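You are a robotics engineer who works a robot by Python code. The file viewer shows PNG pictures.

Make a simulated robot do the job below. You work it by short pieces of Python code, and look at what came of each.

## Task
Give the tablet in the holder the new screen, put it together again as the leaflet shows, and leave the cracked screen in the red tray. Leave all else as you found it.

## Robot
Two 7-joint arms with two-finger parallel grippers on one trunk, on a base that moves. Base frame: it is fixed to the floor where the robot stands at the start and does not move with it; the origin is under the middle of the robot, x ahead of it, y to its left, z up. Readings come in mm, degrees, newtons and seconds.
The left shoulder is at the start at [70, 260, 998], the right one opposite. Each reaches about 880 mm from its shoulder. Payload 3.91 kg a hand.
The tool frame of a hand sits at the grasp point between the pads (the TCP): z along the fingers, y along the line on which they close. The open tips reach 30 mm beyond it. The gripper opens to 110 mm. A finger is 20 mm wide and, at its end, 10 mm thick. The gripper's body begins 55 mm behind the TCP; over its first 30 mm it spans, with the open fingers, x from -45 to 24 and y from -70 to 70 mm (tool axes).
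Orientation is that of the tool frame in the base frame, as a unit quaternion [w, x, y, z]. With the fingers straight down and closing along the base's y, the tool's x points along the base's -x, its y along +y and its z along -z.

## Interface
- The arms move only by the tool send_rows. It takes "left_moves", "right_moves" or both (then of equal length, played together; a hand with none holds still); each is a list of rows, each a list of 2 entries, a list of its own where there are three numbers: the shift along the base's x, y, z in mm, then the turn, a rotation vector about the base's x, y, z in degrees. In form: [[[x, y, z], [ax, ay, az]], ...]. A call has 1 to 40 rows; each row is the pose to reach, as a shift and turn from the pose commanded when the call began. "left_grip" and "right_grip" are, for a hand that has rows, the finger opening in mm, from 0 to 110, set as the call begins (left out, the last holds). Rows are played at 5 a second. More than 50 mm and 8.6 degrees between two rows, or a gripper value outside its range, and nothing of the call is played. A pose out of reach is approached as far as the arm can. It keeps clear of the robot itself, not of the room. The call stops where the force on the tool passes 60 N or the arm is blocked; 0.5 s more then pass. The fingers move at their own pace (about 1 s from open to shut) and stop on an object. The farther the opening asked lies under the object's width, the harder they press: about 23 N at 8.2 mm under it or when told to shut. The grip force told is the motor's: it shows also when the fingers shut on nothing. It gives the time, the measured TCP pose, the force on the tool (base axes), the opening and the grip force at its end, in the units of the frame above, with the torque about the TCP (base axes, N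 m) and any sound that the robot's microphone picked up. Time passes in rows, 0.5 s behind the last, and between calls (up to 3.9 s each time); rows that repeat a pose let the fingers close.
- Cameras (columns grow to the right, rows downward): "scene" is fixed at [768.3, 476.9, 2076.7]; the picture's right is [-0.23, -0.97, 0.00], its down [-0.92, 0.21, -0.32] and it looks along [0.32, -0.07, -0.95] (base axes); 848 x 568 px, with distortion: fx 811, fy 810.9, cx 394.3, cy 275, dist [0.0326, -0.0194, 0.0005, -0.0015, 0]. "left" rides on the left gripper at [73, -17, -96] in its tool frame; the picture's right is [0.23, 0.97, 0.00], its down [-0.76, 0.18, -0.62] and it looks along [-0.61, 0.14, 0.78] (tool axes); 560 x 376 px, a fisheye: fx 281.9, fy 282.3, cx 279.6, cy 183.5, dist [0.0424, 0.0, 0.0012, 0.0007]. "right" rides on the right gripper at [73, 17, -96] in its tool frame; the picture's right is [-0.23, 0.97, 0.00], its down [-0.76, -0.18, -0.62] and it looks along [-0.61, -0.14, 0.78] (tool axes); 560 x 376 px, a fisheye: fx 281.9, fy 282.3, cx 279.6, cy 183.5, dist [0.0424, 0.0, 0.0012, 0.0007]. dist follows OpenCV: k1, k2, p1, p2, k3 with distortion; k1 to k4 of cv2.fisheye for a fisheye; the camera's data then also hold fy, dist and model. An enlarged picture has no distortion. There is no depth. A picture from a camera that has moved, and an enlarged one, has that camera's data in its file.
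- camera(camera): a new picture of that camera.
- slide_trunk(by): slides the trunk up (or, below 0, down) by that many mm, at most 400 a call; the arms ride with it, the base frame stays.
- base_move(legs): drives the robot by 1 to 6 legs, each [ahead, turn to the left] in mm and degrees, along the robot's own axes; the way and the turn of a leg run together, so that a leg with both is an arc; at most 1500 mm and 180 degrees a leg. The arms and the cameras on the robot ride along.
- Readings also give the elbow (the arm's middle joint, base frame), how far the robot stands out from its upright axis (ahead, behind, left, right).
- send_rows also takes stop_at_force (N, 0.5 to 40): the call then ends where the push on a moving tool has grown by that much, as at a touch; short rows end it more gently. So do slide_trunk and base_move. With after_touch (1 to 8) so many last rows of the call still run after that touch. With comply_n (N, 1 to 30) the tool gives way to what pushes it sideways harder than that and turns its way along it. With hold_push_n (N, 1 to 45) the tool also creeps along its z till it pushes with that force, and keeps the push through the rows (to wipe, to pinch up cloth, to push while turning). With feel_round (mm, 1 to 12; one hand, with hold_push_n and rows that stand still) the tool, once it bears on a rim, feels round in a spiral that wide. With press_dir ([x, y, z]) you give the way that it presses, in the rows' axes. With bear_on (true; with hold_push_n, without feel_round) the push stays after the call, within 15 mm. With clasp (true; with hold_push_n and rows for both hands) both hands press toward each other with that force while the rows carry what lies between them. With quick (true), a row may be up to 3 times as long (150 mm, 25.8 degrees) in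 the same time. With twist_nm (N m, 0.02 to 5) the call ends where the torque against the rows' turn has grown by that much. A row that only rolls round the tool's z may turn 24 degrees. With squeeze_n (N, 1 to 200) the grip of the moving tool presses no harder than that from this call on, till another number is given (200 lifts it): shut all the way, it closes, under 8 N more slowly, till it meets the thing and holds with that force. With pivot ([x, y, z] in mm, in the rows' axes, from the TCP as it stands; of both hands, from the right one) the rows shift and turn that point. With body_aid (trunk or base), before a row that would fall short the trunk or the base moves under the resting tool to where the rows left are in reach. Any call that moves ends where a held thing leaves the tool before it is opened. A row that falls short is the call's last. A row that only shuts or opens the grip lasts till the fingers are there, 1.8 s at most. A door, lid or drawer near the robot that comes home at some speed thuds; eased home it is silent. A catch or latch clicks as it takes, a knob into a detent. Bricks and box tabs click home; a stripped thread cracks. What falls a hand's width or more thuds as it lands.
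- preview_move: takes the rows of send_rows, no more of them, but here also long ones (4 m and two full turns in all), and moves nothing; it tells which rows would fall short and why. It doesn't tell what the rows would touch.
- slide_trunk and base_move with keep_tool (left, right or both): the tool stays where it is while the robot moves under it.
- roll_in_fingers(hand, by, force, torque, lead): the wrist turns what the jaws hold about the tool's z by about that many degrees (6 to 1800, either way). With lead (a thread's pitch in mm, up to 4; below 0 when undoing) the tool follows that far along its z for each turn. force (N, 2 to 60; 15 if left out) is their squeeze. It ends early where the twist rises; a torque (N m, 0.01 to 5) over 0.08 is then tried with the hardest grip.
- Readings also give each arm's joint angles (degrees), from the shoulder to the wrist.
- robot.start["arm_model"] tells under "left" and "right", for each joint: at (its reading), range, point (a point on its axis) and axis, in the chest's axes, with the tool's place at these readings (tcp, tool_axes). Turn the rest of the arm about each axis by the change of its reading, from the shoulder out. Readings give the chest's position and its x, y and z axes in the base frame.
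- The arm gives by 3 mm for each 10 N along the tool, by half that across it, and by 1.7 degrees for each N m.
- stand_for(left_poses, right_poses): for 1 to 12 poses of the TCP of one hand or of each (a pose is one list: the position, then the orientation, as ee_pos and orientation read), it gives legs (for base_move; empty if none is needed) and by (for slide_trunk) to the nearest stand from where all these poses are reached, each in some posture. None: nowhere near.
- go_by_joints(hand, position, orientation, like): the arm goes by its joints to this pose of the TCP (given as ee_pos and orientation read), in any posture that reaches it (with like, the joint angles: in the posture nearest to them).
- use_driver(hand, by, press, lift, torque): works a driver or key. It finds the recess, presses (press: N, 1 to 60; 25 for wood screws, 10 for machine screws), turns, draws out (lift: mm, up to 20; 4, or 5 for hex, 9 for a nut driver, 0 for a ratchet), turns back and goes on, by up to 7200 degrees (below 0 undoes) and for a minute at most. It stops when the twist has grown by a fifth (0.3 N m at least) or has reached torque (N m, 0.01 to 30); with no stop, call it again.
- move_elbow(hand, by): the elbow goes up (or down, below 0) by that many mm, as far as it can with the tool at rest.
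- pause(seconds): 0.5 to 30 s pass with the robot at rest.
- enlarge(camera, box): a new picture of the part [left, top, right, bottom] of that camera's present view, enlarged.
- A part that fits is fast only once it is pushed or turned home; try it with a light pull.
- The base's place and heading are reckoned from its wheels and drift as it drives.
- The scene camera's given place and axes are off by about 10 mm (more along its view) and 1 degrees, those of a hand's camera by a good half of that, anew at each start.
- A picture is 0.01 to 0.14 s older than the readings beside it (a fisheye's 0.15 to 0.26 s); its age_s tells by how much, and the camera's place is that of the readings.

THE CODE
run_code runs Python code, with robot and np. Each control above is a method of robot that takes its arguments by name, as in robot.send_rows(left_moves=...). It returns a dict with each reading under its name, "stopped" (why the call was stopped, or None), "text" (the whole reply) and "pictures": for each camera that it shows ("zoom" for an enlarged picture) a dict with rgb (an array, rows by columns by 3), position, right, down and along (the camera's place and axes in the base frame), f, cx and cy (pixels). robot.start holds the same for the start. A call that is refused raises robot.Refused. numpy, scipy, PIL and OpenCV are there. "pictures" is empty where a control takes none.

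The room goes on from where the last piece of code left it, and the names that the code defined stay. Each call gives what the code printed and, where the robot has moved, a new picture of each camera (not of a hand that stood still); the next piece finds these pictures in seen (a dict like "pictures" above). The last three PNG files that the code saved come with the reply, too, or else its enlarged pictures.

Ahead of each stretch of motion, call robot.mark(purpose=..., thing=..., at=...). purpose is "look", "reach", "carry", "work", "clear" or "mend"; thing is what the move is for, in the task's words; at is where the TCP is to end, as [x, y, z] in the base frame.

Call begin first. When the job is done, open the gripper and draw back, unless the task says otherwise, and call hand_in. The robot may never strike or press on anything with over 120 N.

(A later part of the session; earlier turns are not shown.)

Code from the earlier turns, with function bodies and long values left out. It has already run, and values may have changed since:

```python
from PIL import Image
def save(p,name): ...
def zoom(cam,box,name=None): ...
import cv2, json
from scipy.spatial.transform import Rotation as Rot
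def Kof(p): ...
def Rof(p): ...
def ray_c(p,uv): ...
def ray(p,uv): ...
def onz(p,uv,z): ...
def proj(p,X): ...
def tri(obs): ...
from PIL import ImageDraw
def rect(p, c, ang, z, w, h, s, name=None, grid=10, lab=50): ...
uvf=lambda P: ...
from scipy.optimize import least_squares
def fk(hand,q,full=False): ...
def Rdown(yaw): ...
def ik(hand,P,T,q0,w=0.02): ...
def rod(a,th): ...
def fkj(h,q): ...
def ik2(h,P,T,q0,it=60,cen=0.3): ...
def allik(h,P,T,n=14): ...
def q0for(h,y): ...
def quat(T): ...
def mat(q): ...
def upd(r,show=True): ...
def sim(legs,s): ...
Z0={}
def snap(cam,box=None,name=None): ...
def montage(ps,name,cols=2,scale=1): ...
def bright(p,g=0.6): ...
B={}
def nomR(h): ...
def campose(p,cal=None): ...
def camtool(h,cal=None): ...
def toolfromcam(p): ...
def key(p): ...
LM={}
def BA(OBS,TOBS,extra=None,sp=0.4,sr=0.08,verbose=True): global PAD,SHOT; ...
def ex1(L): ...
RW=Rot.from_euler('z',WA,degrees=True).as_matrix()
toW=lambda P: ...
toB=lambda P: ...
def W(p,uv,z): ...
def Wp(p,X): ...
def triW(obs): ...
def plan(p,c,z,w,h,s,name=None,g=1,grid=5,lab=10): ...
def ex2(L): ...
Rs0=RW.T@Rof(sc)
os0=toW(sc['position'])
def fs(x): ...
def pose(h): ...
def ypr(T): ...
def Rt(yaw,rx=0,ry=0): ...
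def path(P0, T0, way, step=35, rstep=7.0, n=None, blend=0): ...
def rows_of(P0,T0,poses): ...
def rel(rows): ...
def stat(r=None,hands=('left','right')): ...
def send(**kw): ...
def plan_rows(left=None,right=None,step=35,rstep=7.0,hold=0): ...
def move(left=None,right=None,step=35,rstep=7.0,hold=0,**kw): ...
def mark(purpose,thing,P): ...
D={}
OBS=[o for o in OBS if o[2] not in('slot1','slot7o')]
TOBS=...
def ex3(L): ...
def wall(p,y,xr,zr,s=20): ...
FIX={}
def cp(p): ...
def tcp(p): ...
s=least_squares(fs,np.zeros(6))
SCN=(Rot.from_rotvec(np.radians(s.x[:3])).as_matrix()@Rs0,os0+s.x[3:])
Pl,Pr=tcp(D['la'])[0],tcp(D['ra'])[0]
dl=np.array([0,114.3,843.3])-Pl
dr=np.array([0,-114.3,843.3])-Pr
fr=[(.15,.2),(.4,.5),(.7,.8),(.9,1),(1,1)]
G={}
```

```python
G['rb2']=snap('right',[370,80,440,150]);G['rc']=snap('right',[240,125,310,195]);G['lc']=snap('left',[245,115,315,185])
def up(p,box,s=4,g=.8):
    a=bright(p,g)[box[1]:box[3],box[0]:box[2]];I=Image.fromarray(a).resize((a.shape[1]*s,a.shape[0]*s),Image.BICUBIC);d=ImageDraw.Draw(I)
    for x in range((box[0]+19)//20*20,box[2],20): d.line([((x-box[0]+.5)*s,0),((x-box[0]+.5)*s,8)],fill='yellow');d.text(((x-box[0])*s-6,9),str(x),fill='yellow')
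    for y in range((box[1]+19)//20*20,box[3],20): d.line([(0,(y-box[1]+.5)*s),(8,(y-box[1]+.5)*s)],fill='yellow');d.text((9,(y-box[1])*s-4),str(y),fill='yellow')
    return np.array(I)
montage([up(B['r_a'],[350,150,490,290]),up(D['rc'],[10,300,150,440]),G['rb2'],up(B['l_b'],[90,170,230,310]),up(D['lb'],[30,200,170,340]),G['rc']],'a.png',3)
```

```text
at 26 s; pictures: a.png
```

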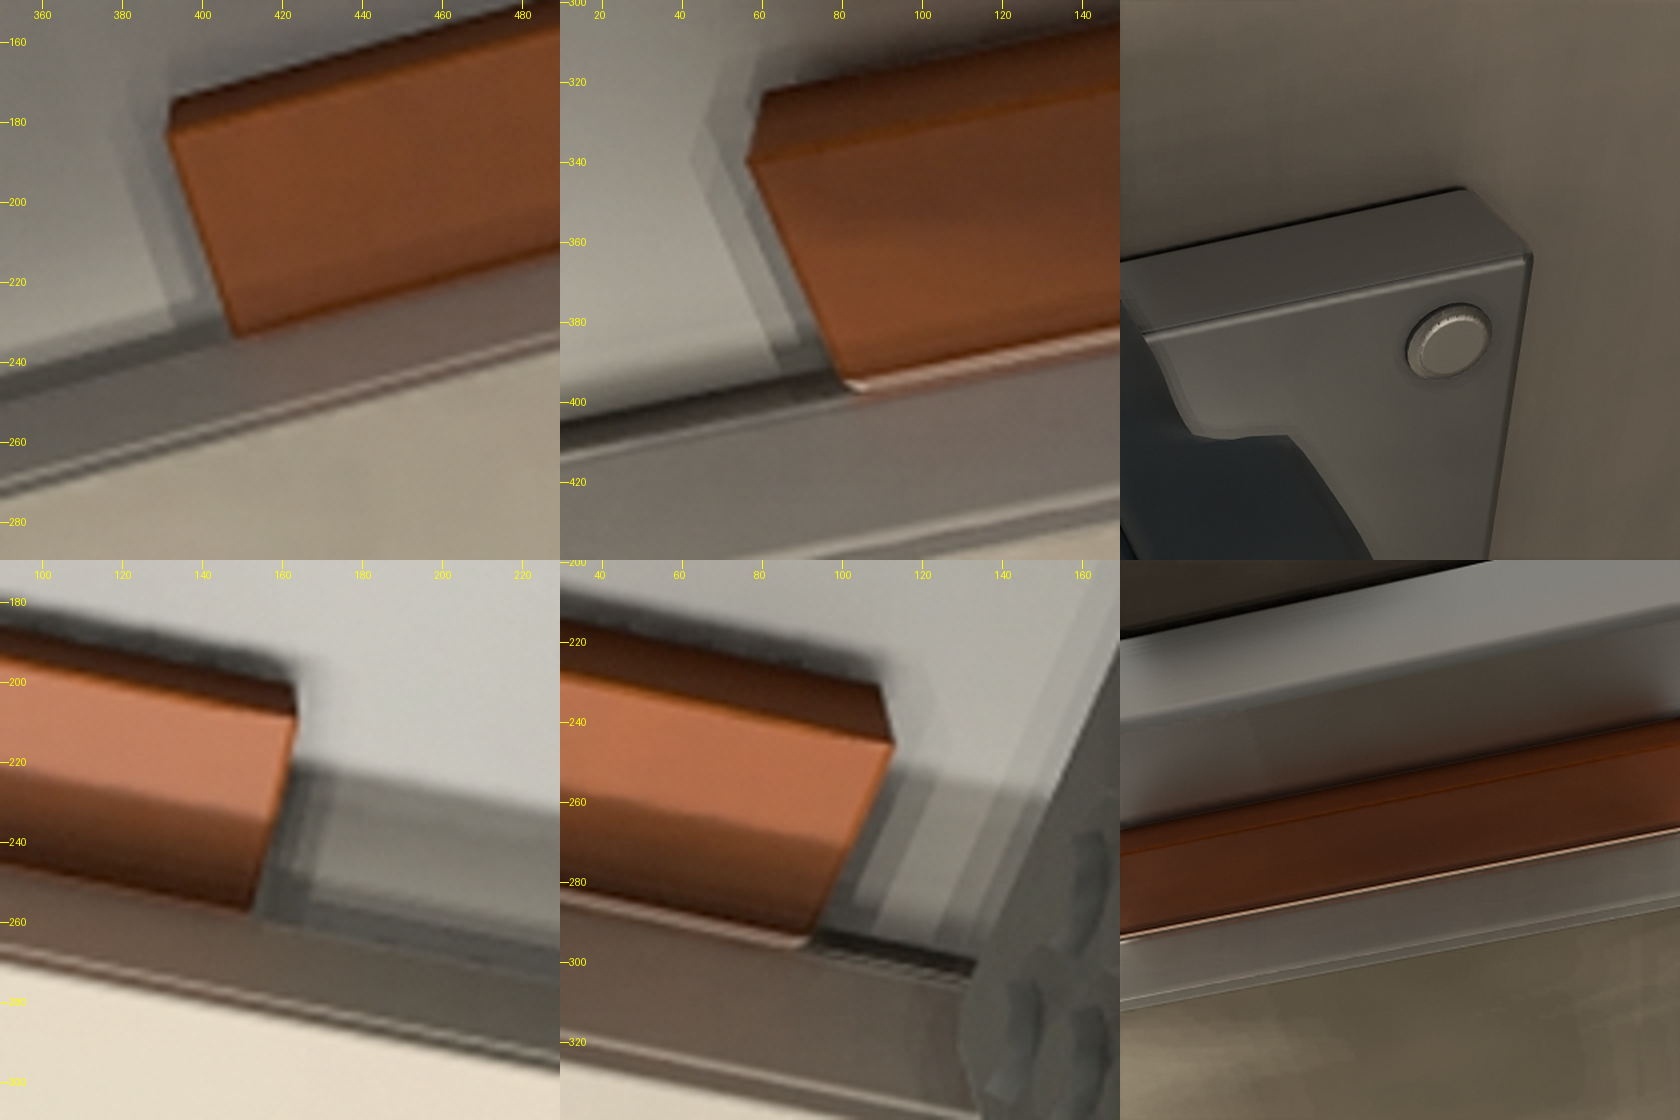

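```python
OBS+=[(G['ra'],(40,366),'bFR'),(G['rb2'],(330,344),'bNR'),(G['la'],(76,218),'bNL'),(G['lb'],(477,305),'bFL'),(G['ra'],(479,501),'slot7'),
 (B['r_a'],(391,183),'fR'),(D['rc'],(56,340),'fR'),(B['l_b'],(163.5,209),'fL'),(D['lb'],(113,245),'fL')]
BA(OBS,TOBS,ex3,sp=.9)
for n in ('bFL','bFR','bNL','bNR','hole','slot7','slot8','mNL','fR','fL'): print(n,toW(LM[n]))
for k in('ra','la'):print(tcp(D[k])[0],tcp(G[k])[0])
def vline(p,top,uv):
    # height of the point uv straight under 'top'
    q=cp(p);d=ray(q,uv)[0];o=q['position'];t=((top[:2]-o[:2])@d[:2])/(d[:2]@d[:2]);return o+t*d
print(vline(D['rc'],toW(LM['fR']),(60.5,323)),vline(D['lb'],toW(LM['fL']),(109,231)))
```

```text
cal {'left': array([-0.02,  0.1 , -0.26, -1.77,  4.06,  1.33]), 'right': array([-0.54, -0.41,  0.22,  3.76, -1.24, 13.07])} pad [9.81 0.98] 
sd [0.38 0.25 0.1  0.72 0.97 0.74 0.17 0.17 0.08 0.44 0.4  0.67 0.08 0.23]
res [1.  1.4 0.1 0.2 0.8 1.  0.5 0.7 0.2 0.4 0.3 0.5 0.  0.  0.  0.  0.  0.  1.2 0.9 0.3 0.5 0.3 0.2 1.4 1.5 0.2 0.1 0.3 1.1 0.2 0.4 0.7 0.3 0.2 0.2 0.1] [0.8 1.7 0.  0.9 0.2 0.5 0.7 0.9 1.5 0.2 0.7 1.5 0.7 1.8] [-0.4 -0.1  0.5  0.2  0.5 -0.4 -0.1 -0.  -0.  -0.  -0.  -0.  -0.  -0.2  0. ]
left [1104.5  357.6  939.7] [ 0.03  0.    0.04  0.56  0.34 -0.85]
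left [1109.9  364.1  951.7] [-0.02  0.02 -0.02 -0.79 -0.09  1.77]
left [1131.4  361.4 1068.5] [-0.01  0.   -0.01 -0.43  0.22  0.77]
right [ 876.7   37.3 1070.6] [ 0.06  0.08 -0.2   0.09  0.99 -1.26]
right [876.8  50.8 938.6] [-0.07 -0.04  0.09  0.22 -0.27 -2.59]
right [877.2  47.1 954.8] [-0.   -0.03  0.06  0.35 -1.18  2.16]
bFL [ 70.29 109.55 810.01]
bFR [  69.67 -110.63  810.  ]
bNL [-69.92 109.99 809.97]
bNR [ -70.56 -110.14  810.07]
hole [ 43.96  88.48 821.08]
slot7 [ 30.33 -93.76 821.06]
slot8 [-31.67 -93.62 821.08]
mNL [105.31 124.45 799.21]
fR [  35.6  -108.35  812.29]
fL [ 36.   107.78 812.69]
[   2.23 -119.82  863.58] [  -0.64 -116.54  842.59]
[  0.09 121.29 859.86] [  0.45 114.   845.25]
[  35.59 -108.35  809.38] [ 35.98 107.76 809.94]
at 26 s; pictures: none, as the robot has not moved
```

```python
montage([up(Z0['l13'],[150,220,330,400],4,.6),up(Z0['l13'],[470,360,650,540],4,.6),up(Z0['l13'],[640,370,820,550],4,.6),up(Z0['l13'],[530,70,710,250],4,.6)],'a.png',2)
save(Z0['l8'],'b.png');Image.fromarray(bright(Z0['l8'])).save('b.png');Image.fromarray(bright(Z0['l9'])).save('c.png')
```

```text
at 26 s; pictures: a.png, b.png, c.png
```

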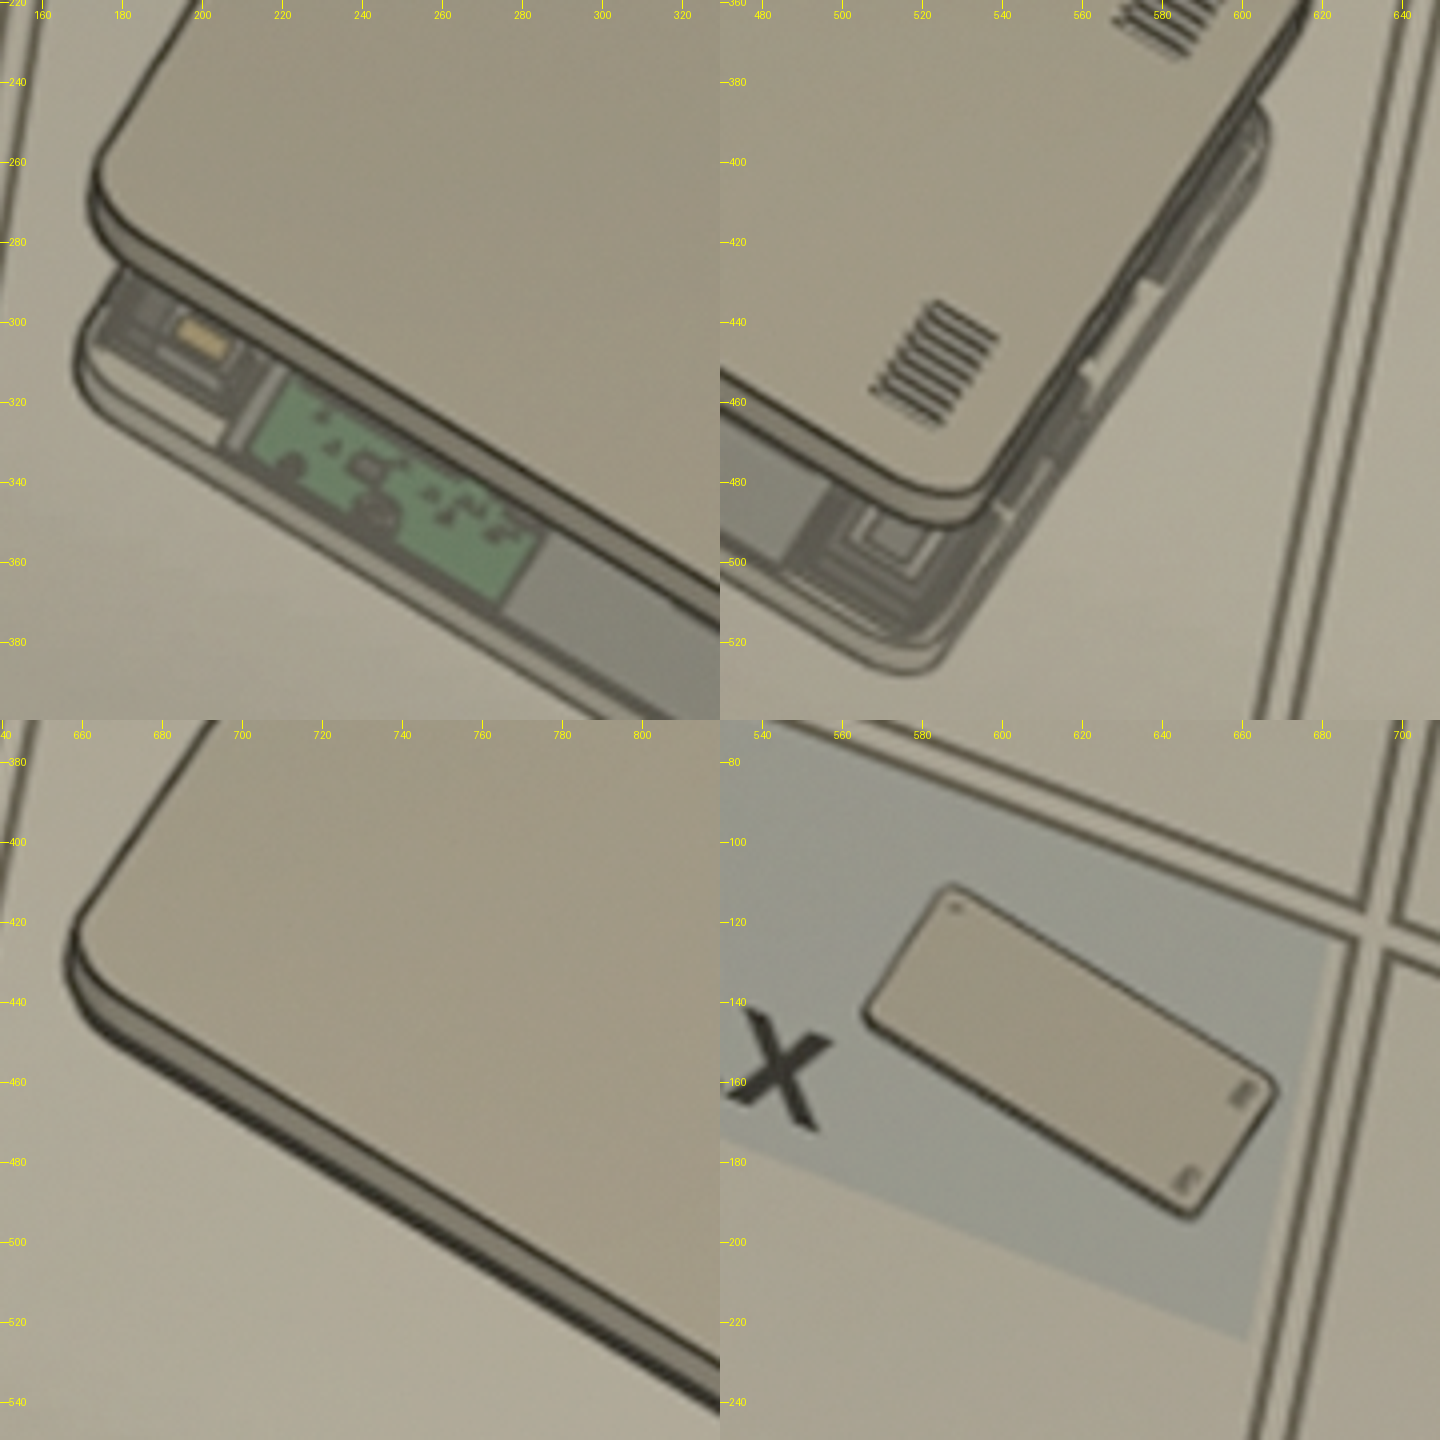

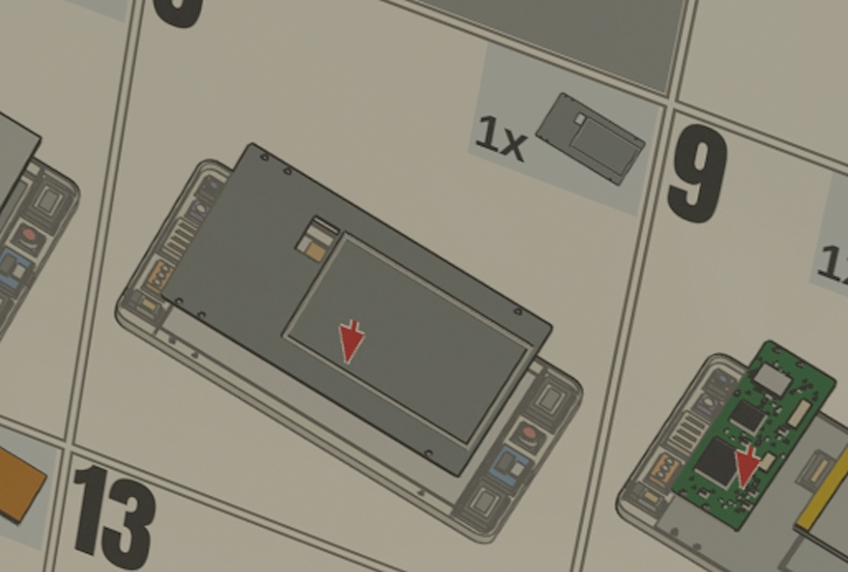

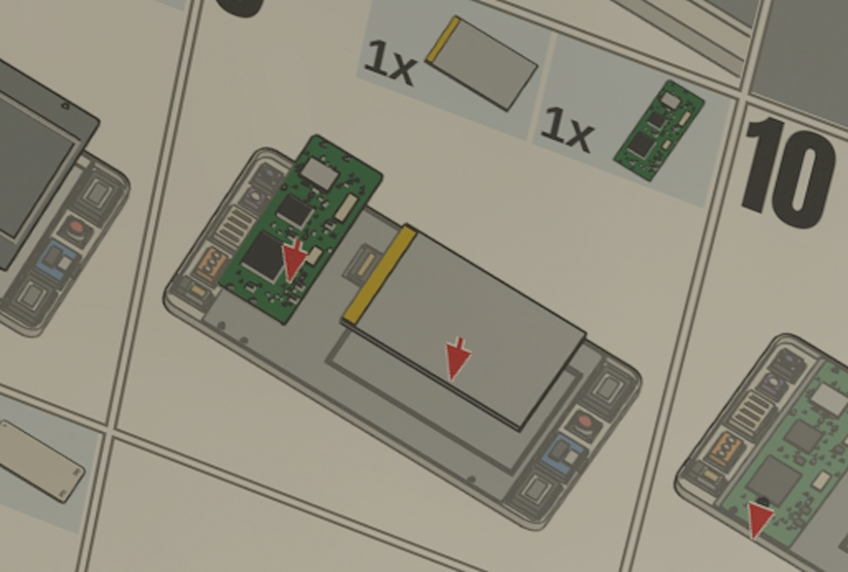

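```python
mark('reach','back cover',[0,-113,845])
r=send(right_moves=rel([[[0.3,1.2,2.0]],[[0.6,2.2,2.4]]]))
mark('work','back cover',[0,-112,845])
z=[[[0,0,0],[0,0,0]]]*6
r=send(left_moves=z,right_moves=z,clasp=True,hold_push_n=15,pivot=[float(x) for x in RW@np.array([0,113,-27])])
def quad(name='a.png'):
    G={}
    G['ra']=snap('right',[135,115,225,205]);G['rb']=snap('right',[340,80,430,170]);G['rc']=snap('right',[235,115,325,205]);G['la']=snap('left',[140,80,230,170]);G['lb']=snap('left',[320,115,410,205]);G['lc']=snap('left',[230,100,320,190])
    montage([bright(G[k],.8) for k in('ra','rc','rb','la','lc','lb')],name,3);return G
G1=quad()
```

```text
t 26.3 stopped: None ["right joints allow a turn about the tool's z of: [60.0, -290.0]"]
right P [  -0.01 -114.97  847.1 ] ypr [89.89  2.05 -0.01] F [0.11 0.7  0.  ] M [-0.01  0.    0.03] w 66.2 gf 0.1 q [104, -2, -113, 114, -62, 3, 112]
t 27.7 stopped: None ["left joints allow a turn about the tool's z of: [270.0, -70.0]", "right joints allow a turn about the tool's z of: [60.0, -290.0]"]
left P [  1.33 111.88 845.5 ] ypr [-90.11  -0.72  -0.15] F [ 0.14 14.14  1.4 ] M [ 0.38  0.01 -0.08] w 65.6 gf 0.1 q [106, 31, -121, 134, -64, -5, 100]
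right P [  -0.18 -111.37  847.1 ] ypr [89.89  0.77 -0.  ] F [ -1.19 -13.55   1.7 ] M [-0.36  0.01  0.01] w 66.2 gf 0.1 q [104, -3, -113, 113, -63, 4, 112]
at 28 s; pictures: scene, right, a.png
```

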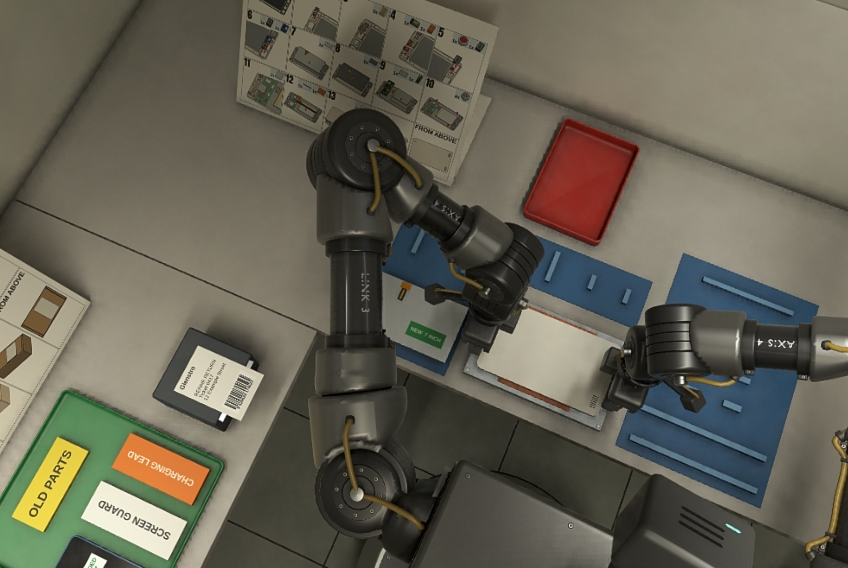

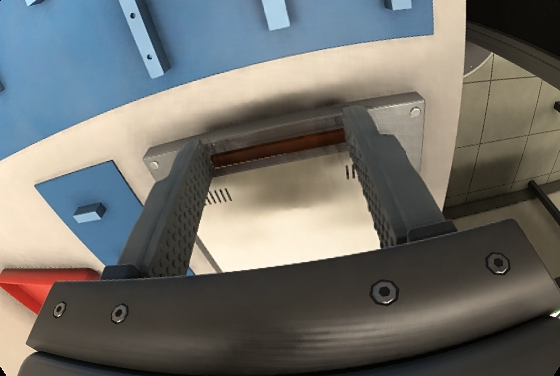

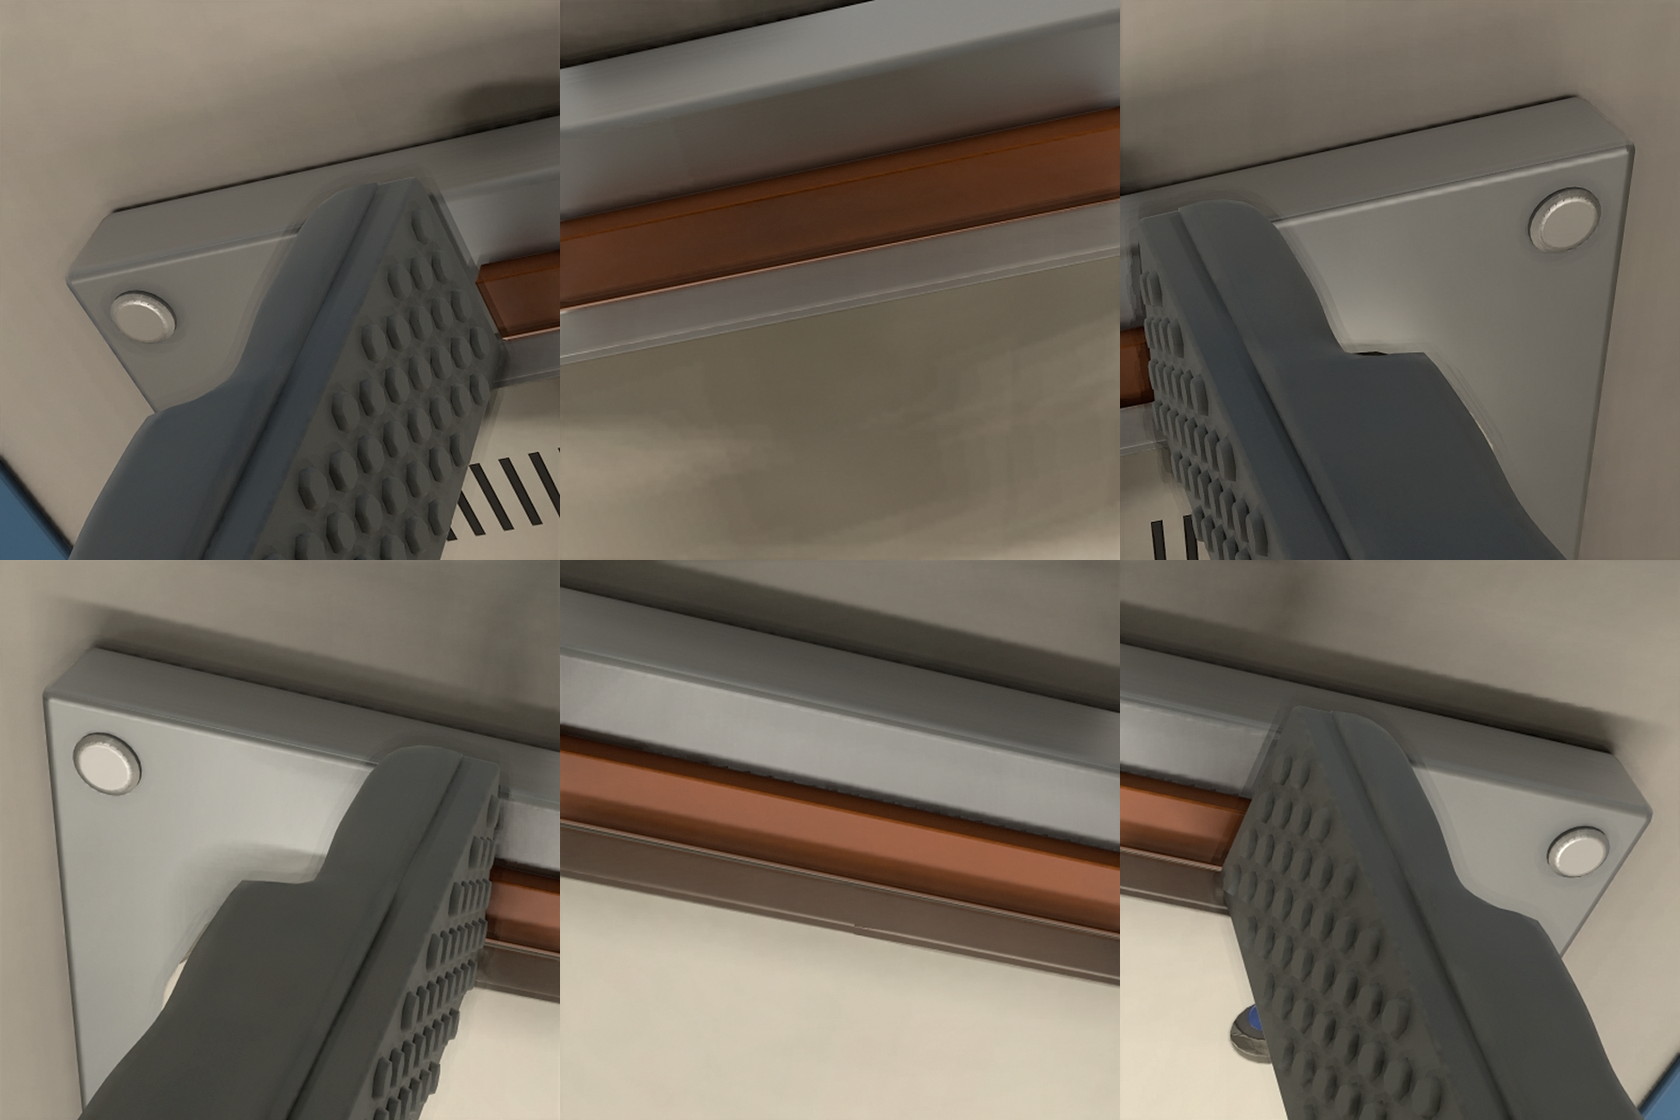

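```python
OBS+=[(G1['ra'],(142,317),'bFR'),(G1['rb'],(445,219),'bNR'),(G1['la'],(107,204),'bNL'),(G1['lb'],(457,292),'bFL')]
BA(OBS,TOBS,ex3,sp=1.2,verbose=False);print(tcp(G1['la'])[0],tcp(G1['ra'])[0],toW(LM['hole']))
PIV=[float(x) for x in RW@np.array([0,112,-27])]
mark('work','back cover',[0,-112,861])
rows=rel([[[0,0,z]] for z in (1,2.5,4,6,8,10,13,16)])
r=send(left_moves=rows,right_moves=rows,clasp=True,hold_push_n=18,pivot=PIV)
G2=quad()
```

```text
[  0.31 111.25 845.1 ] [   0.56 -111.79  845.73] [ 43.79  88.5  821.49]
t 29.7 stopped: None ["left joints allow a turn about the tool's z of: [270.0, -70.0]", "right joints allow a turn about the tool's z of: [60.0, -290.0]"]
left P [ -0.77 111.2  859.5 ] ypr [-90.01  -0.41  -0.05] F [ 0.33 17.76 -1.3 ] M [ 0.47 -0.03 -0.08] w 65.6 gf 0.1 q [108, 31, -120, 135, -64, -3, 101]
right P [   0.77 -112.66  862.  ] ypr [89.99  0.36 -0.05] F [ -0.05 -17.8   -1.3 ] M [-0.52  0.04  0.11] w 66.2 gf 0.1 q [105, -3, -111, 114, -64, 5, 113]
at 30 s; pictures: scene, right, left, a.png
```

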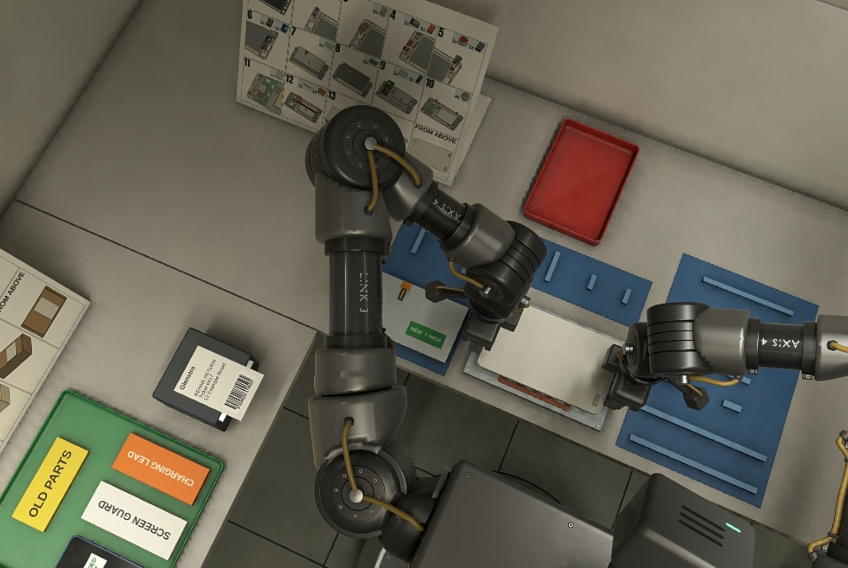

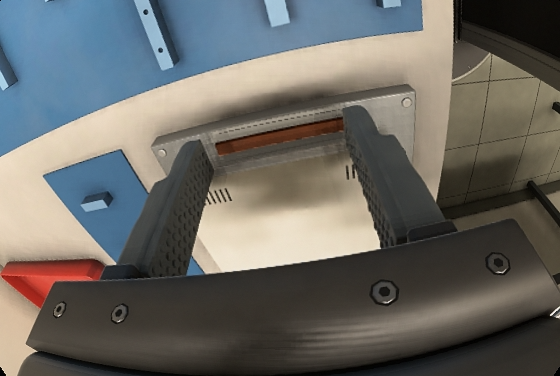

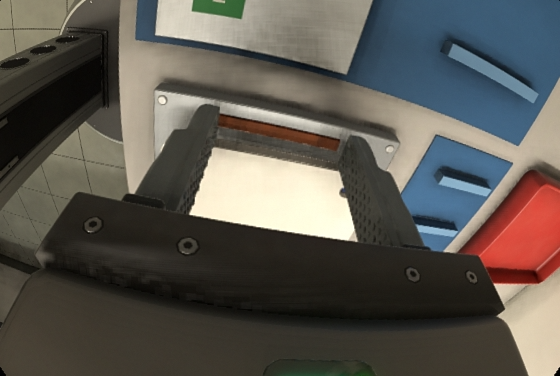

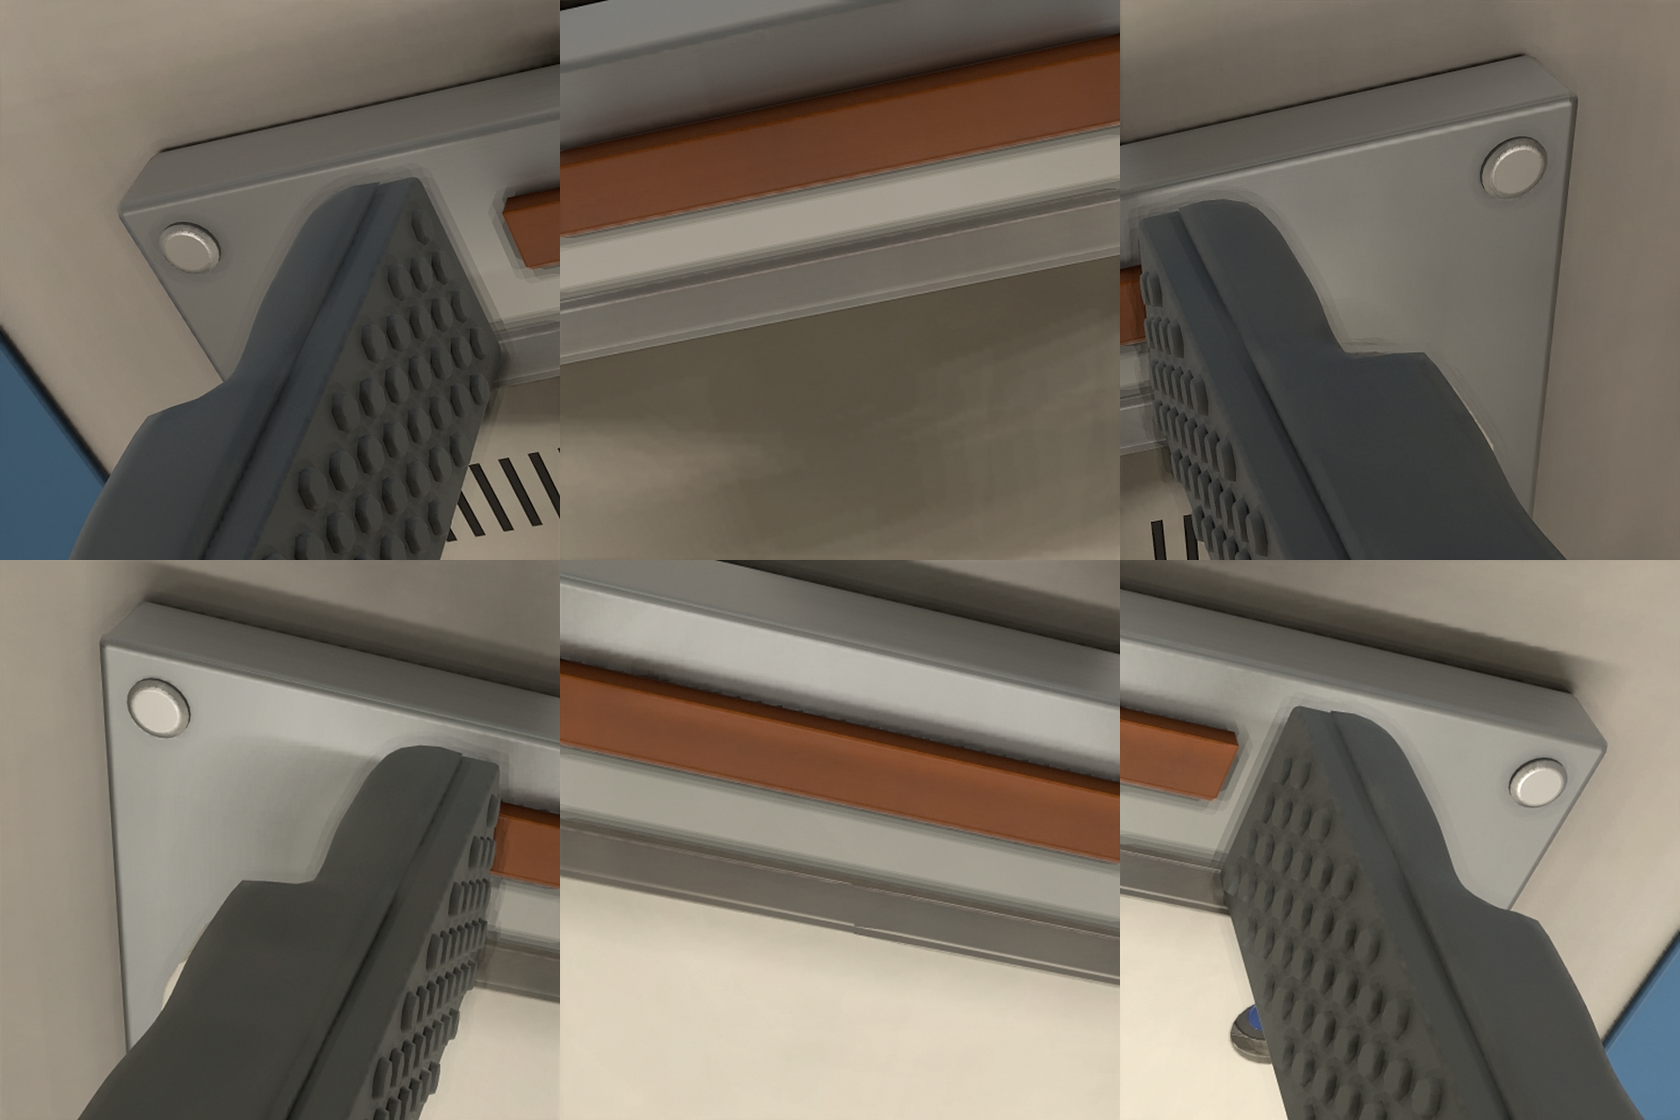

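```python
H={}
H['s1']=snap('scene',[460,335,560,402]);H['s2']=snap('scene',[530,365,630,432])
montage([bright(H['s1'],.8),bright(H['s2'],.8)],'a.png',1)
H['r']=snap('right',[255,135,300,180]);H['l']=snap('left',[255,130,300,175]);H['r2']=snap('right',[300,125,350,175]);H['l2']=snap('left',[205,120,255,170])
montage([bright(H[k],.7) for k in('r','r2','l2','l')],'b.png',2)
montage([up(Z0['l1'],[40,0,740,400],2,.55)],'c.png',1)
```

```text
at 30 s; pictures: a.png, b.png, c.png
```

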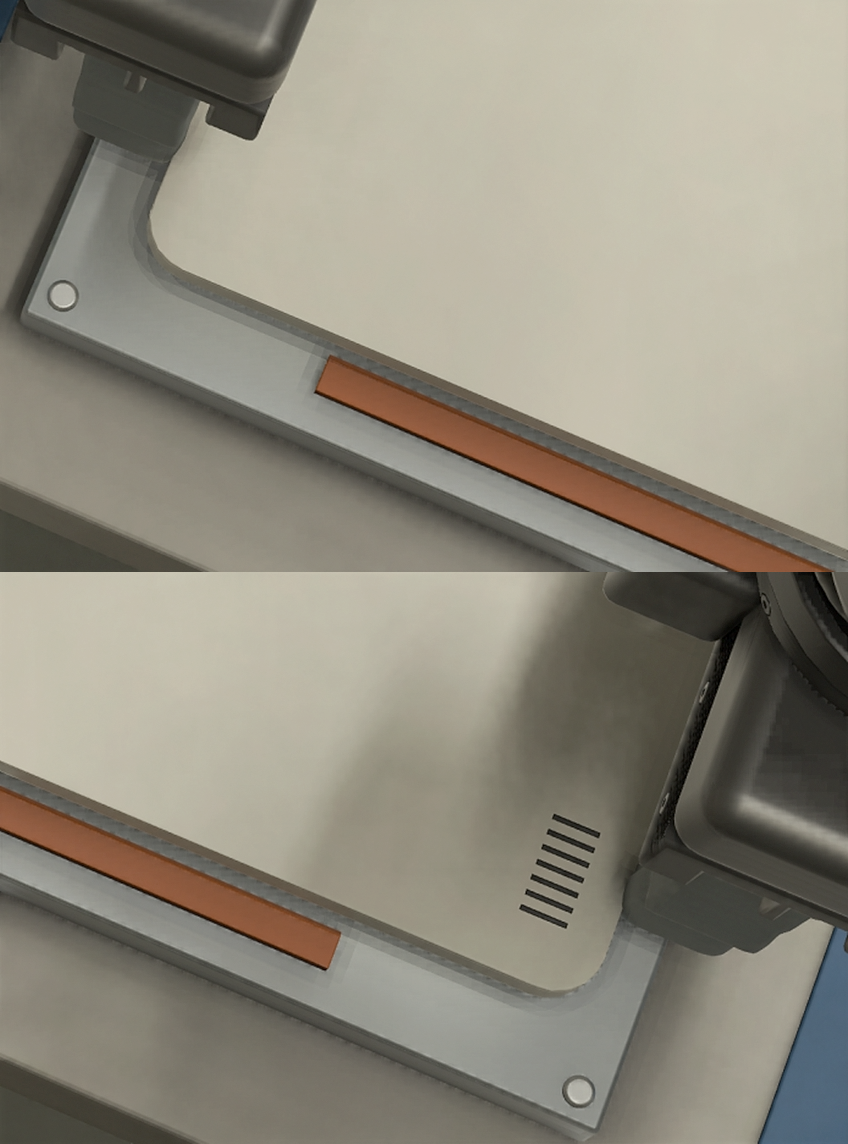

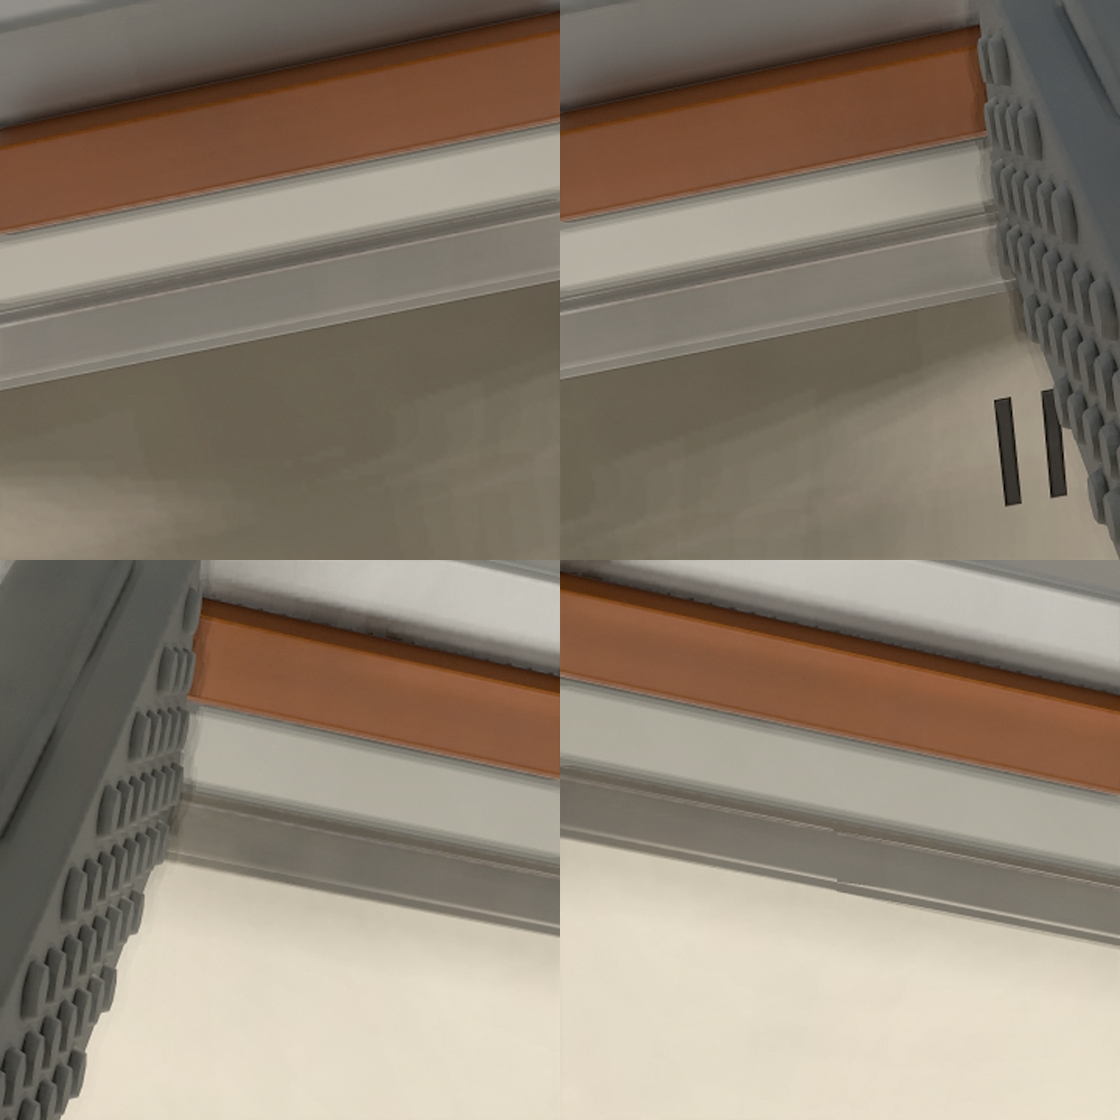

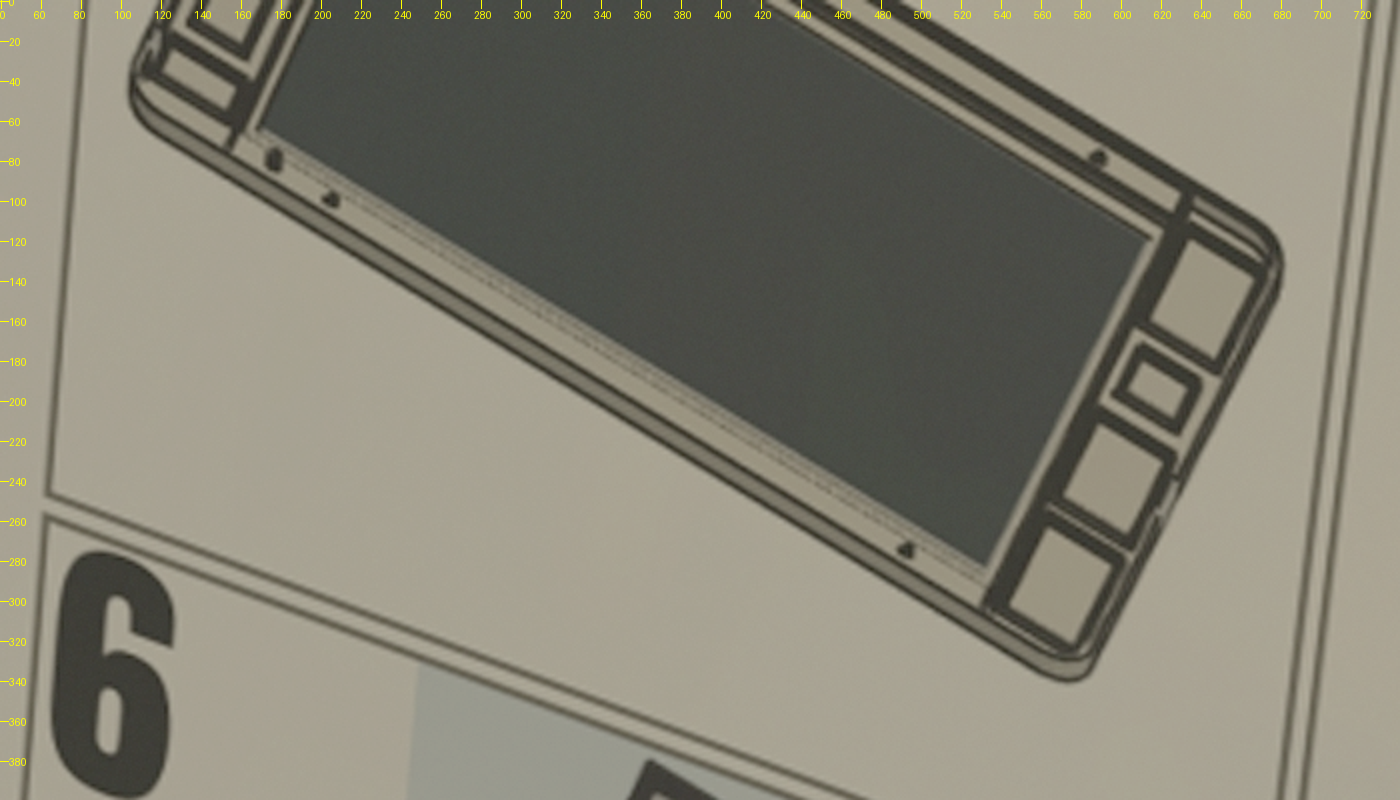

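```python
from scipy import ndimage as ndi
from scipy.optimize import minimize
def look(cam,X,half=45,base=None):
    b=base or snap(cam);u,v=Wp(b,X)[0];Wd,Ht=(848,568) if cam=='scene' else (560,376)
    l=int(round(np.clip(u-half,0,Wd-2*half)));t=int(round(np.clip(v-half,0,Ht-2*half)))
    return snap(cam,[l,t,l+2*half,t+2*half])
def patch(p,c,z,w,h,s,gray=True):
    # plan patch, up=+x, left=+y ; pixel (i,j) -> (c0-(i-(H-1)/2)/s, c1-(j-(W-1)/2)/s)
    Wn,Hn=int(w*s),int(h*s);jj,ii=np.meshgrid(np.arange(Wn),np.arange(Hn))
    X=np.c_[(c[0]-(ii-(Hn-1)/2)/s).ravel(),(c[1]-(jj-(Wn-1)/2)/s).ravel(),np.full(ii.size,z)]
    uv=Wp(p,X).reshape(Hn,Wn,2).astype(np.float32);im=cv2.remap(np.asarray(p['rgb']),uv[...,0],uv[...,1],cv2.INTER_CUBIC,borderMode=cv2.BORDER_REPLICATE)
    return im.astype(np.float32).mean(2) if gray else im
def circ(p,X,R,srch=4,mode='ring',s=12,dr=.35):
    n=2*(srch+R+1);g=np.log(patch(p,X[:2],X[2],n,n,s)+15);g=ndi.gaussian_filter(g,1.0);N=g.shape[0]
    k=int((R+.9)*s);yy,xx=np.mgrid[-k:k+1,-k:k+1];rr=np.hypot(xx,yy)/s;G=lambda r0:(lambda a:a/a.sum())(np.exp(-.5*((rr-r0)/.1)**2))
    ker={'ring':G(R+dr)+G(R-dr)-2*G(R),'dark':G(R+dr/2)-G(R-dr/2),'light':G(R-dr/2)-G(R+dr/2)}[mode]
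    m=cv2.filter2D(g,-1,ker.astype(np.float32))[k:-k,k:-k];i,j=np.unravel_index(m.argmax(),m.shape)
    sub=lambda a,b,c:(a-c)/(2*(a-2*b+c))
    di=sub(*m[i-1:i+2,j]) if 0<i<m.shape[0]-1 else 0;dj=sub(*m[i,j-1:j+2]) if 0<j<m.shape[1]-1 else 0
    Y=np.array([X[0]-(i+di+k-(N-1)/2)/s,X[1]-(j+dj+k-(N-1)/2)/s,X[2]])
    return Wp(p,Y)[0],float(m.max()),Y
for R in (2.6,2.8,3.0,3.2):
    print(R,[(lambda o:(o[0].round(1).tolist(),round(o[1],2)))(circ(G1[k],toW(LM[n]),R)) for k,n in(('ra','bFR'),('rb','bNR'),('la','bNL'),('lb','bFL'))])
montage([patch(G1[k],toW(LM[n])[:2],toW(LM[n])[2],12,12,25,False) for k,n in(('ra','bFR'),('rb','bNR'),('la','bNL'),('lb','bFL'))],'a.png',4)
```

```text
2.6 [([145.2, 313.4], 0.27), ([441.7, 216.5], 0.31), ([103.9, 206.6], 0.47), ([455.4, 288.6], 0.42)]
2.8 [([144.9, 315.1], 0.31), ([442.3, 219.1], 0.38), ([108.2, 202.7], 0.48), ([456.7, 290.0], 0.49)]
3.0 [([143.5, 316.8], 0.38), ([443.0, 220.8], 0.53), ([107.5, 204.2], 0.69), ([457.6, 291.8], 0.64)]
3.2 [([142.6, 318.0], 0.39), ([445.7, 221.5], 0.28), ([110.2, 207.2], 0.25), ([458.7, 292.9], 0.37)]
at 30 s; pictures: a.png
```

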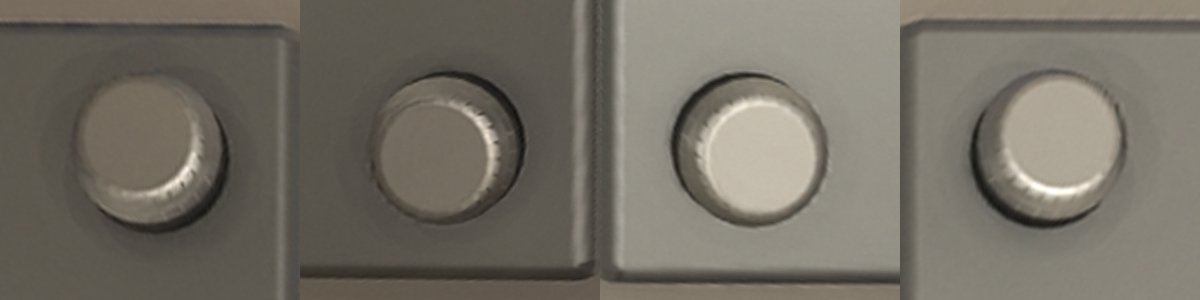

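```python
def prep(g,s):
    g=np.log(g+12);return (ndi.gaussian_filter(g,.1*s)-ndi.gaussian_filter(g,.7*s)).astype(np.float32)
def match(p,ref,X,size=9,srch=4,s=10,Xp=None):
    w,h=(size,size) if np.isscalar(size) else size
    Xp=X if Xp is None else Xp
    a=prep(patch(ref,X[:2],X[2],w+4,h+4,s),s)[2*s:-2*s,2*s:-2*s];b=prep(patch(p,Xp[:2],Xp[2],w+2*srch,h+2*srch,s),s)
    m=cv2.matchTemplate(b,a,cv2.TM_CCOEFF_NORMED);i,j=np.unravel_index(m.argmax(),m.shape)
    sub=lambda a,b,c:(a-c)/(2*(a-2*b+c))
    di=sub(*m[i-1:i+2,j]) if 0<i<m.shape[0]-1 else 0;dj=sub(*m[i,j-1:j+2]) if 0<j<m.shape[1]-1 else 0
    Y=np.array([Xp[0]-(i+di-(m.shape[0]-1)/2)/s,Xp[1]-(j+dj-(m.shape[1]-1)/2)/s,Xp[2]])
    return Wp(p,Y)[0],float(m.max()),Y
def locate(obs,show=True,sig=.1):
    p0=obs[0][0];k=key(p0);R0,o0=campose(p0);R0=RW.T@R0;o0=toW(o0)
    rc=[ray_c(p,uv)[0] for p,uv,X in obs]
    def f(x):
        R=Rot.from_rotvec(np.radians(x[:3])).as_matrix()@R0;r=[]
        for (p,uv,X),d in zip(obs,rc):
            c=R.T@(X-o0-x[3:]);n=np.linalg.norm(c);r.append((c/n-d)*n/sig)
        return np.r_[np.ravel(r),x[:3]/.08,x[3:]/1.5]
    s=least_squares(f,np.zeros(6),loss='soft_l1',f_scale=2);FIX[k]=(Rot.from_rotvec(np.radians(s.x[:3])).as_matrix(),s.x[3:])
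    P,T=tcp(p0)
    if show:print(p0['cam'],'TCP',P,'ypr',ypr(T),'tip',P+30*T[:,2],'corr',s.x,'res',(np.linalg.norm(s.fun[:-6].reshape(-1,3),axis=1)*sig).round(2))
    return P,T
REF={'bFR':G1['ra'],'bNR':G1['rb'],'bNL':G1['la'],'bFL':G1['lb']}
XW={n:toW(LM[n]) for n in LM}
def where(cam,names,ref=None,show=True):
    ref=ref or REF;b=snap(cam);ps=[look(cam,XW[n],base=b) for n in names]
    for it in range(2):
        ms=[match(p,ref[n],XW[n],srch=5 if it==0 else 1.5) for p,n in zip(ps,names)]
        P,T=locate([(p,m[0],XW[n]) for p,m,n in zip(ps,ms,names) if m[1]>.4],show=show and it==1)
    if show:print('  ncc',dict(zip(names,np.round([m[1] for m in ms],2))))
    return P,T,dict(zip(names,ps),base=b)
tip=lambda P,T:P+30*T[:,2]
CL0={'left':tcp(G1['la']),'right':tcp(G1['ra'])}
print({h:(tip(*CL0[h]),ypr(CL0[h][1])) for h in CL0})
def both():
    L=where('left',['bNL','bFL']);R=where('right',['bNR','bFR'])
    d=[tip(*CL0[h])-tip(*o[:2]) for h,o in(('left',L),('right',R))];print('to seat',d);return d,L,R
d,_,_=both()
```

```text
{'left': (array([  0.32, 110.86, 815.11]), array([-90.04,  -0.75,  -0.01])), 'right': (array([   0.6 , -111.39,  815.73]), array([89.85,  0.77, -0.09]))}
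left TCP [  0.07 110.97 858.33] ypr [-89.92  -0.5   -0.09] tip [  0.12 110.7  828.33] corr [-0.01  0.02  0.01 -1.23 -1.09 -0.53] res [0.02 0.01]
  ncc {'bNL': np.float64(0.99), 'bFL': np.float64(0.98)}
right TCP [   0.82 -111.79  858.18] ypr [89.97  0.41 -0.05] tip [   0.84 -111.58  828.18] corr [-0.01 -0.01  0.02  0.9   0.06 -4.26] res [0.02 0.02]
  ncc {'bNR': np.float64(0.97), 'bFR': np.float64(0.96)}
to seat [array([  0.2 ,   0.15, -13.23]), array([ -0.24,   0.19, -12.45])]
at 30 s; pictures: 111_zoom.png, 113_zoom.png, 114_zoom.png
```

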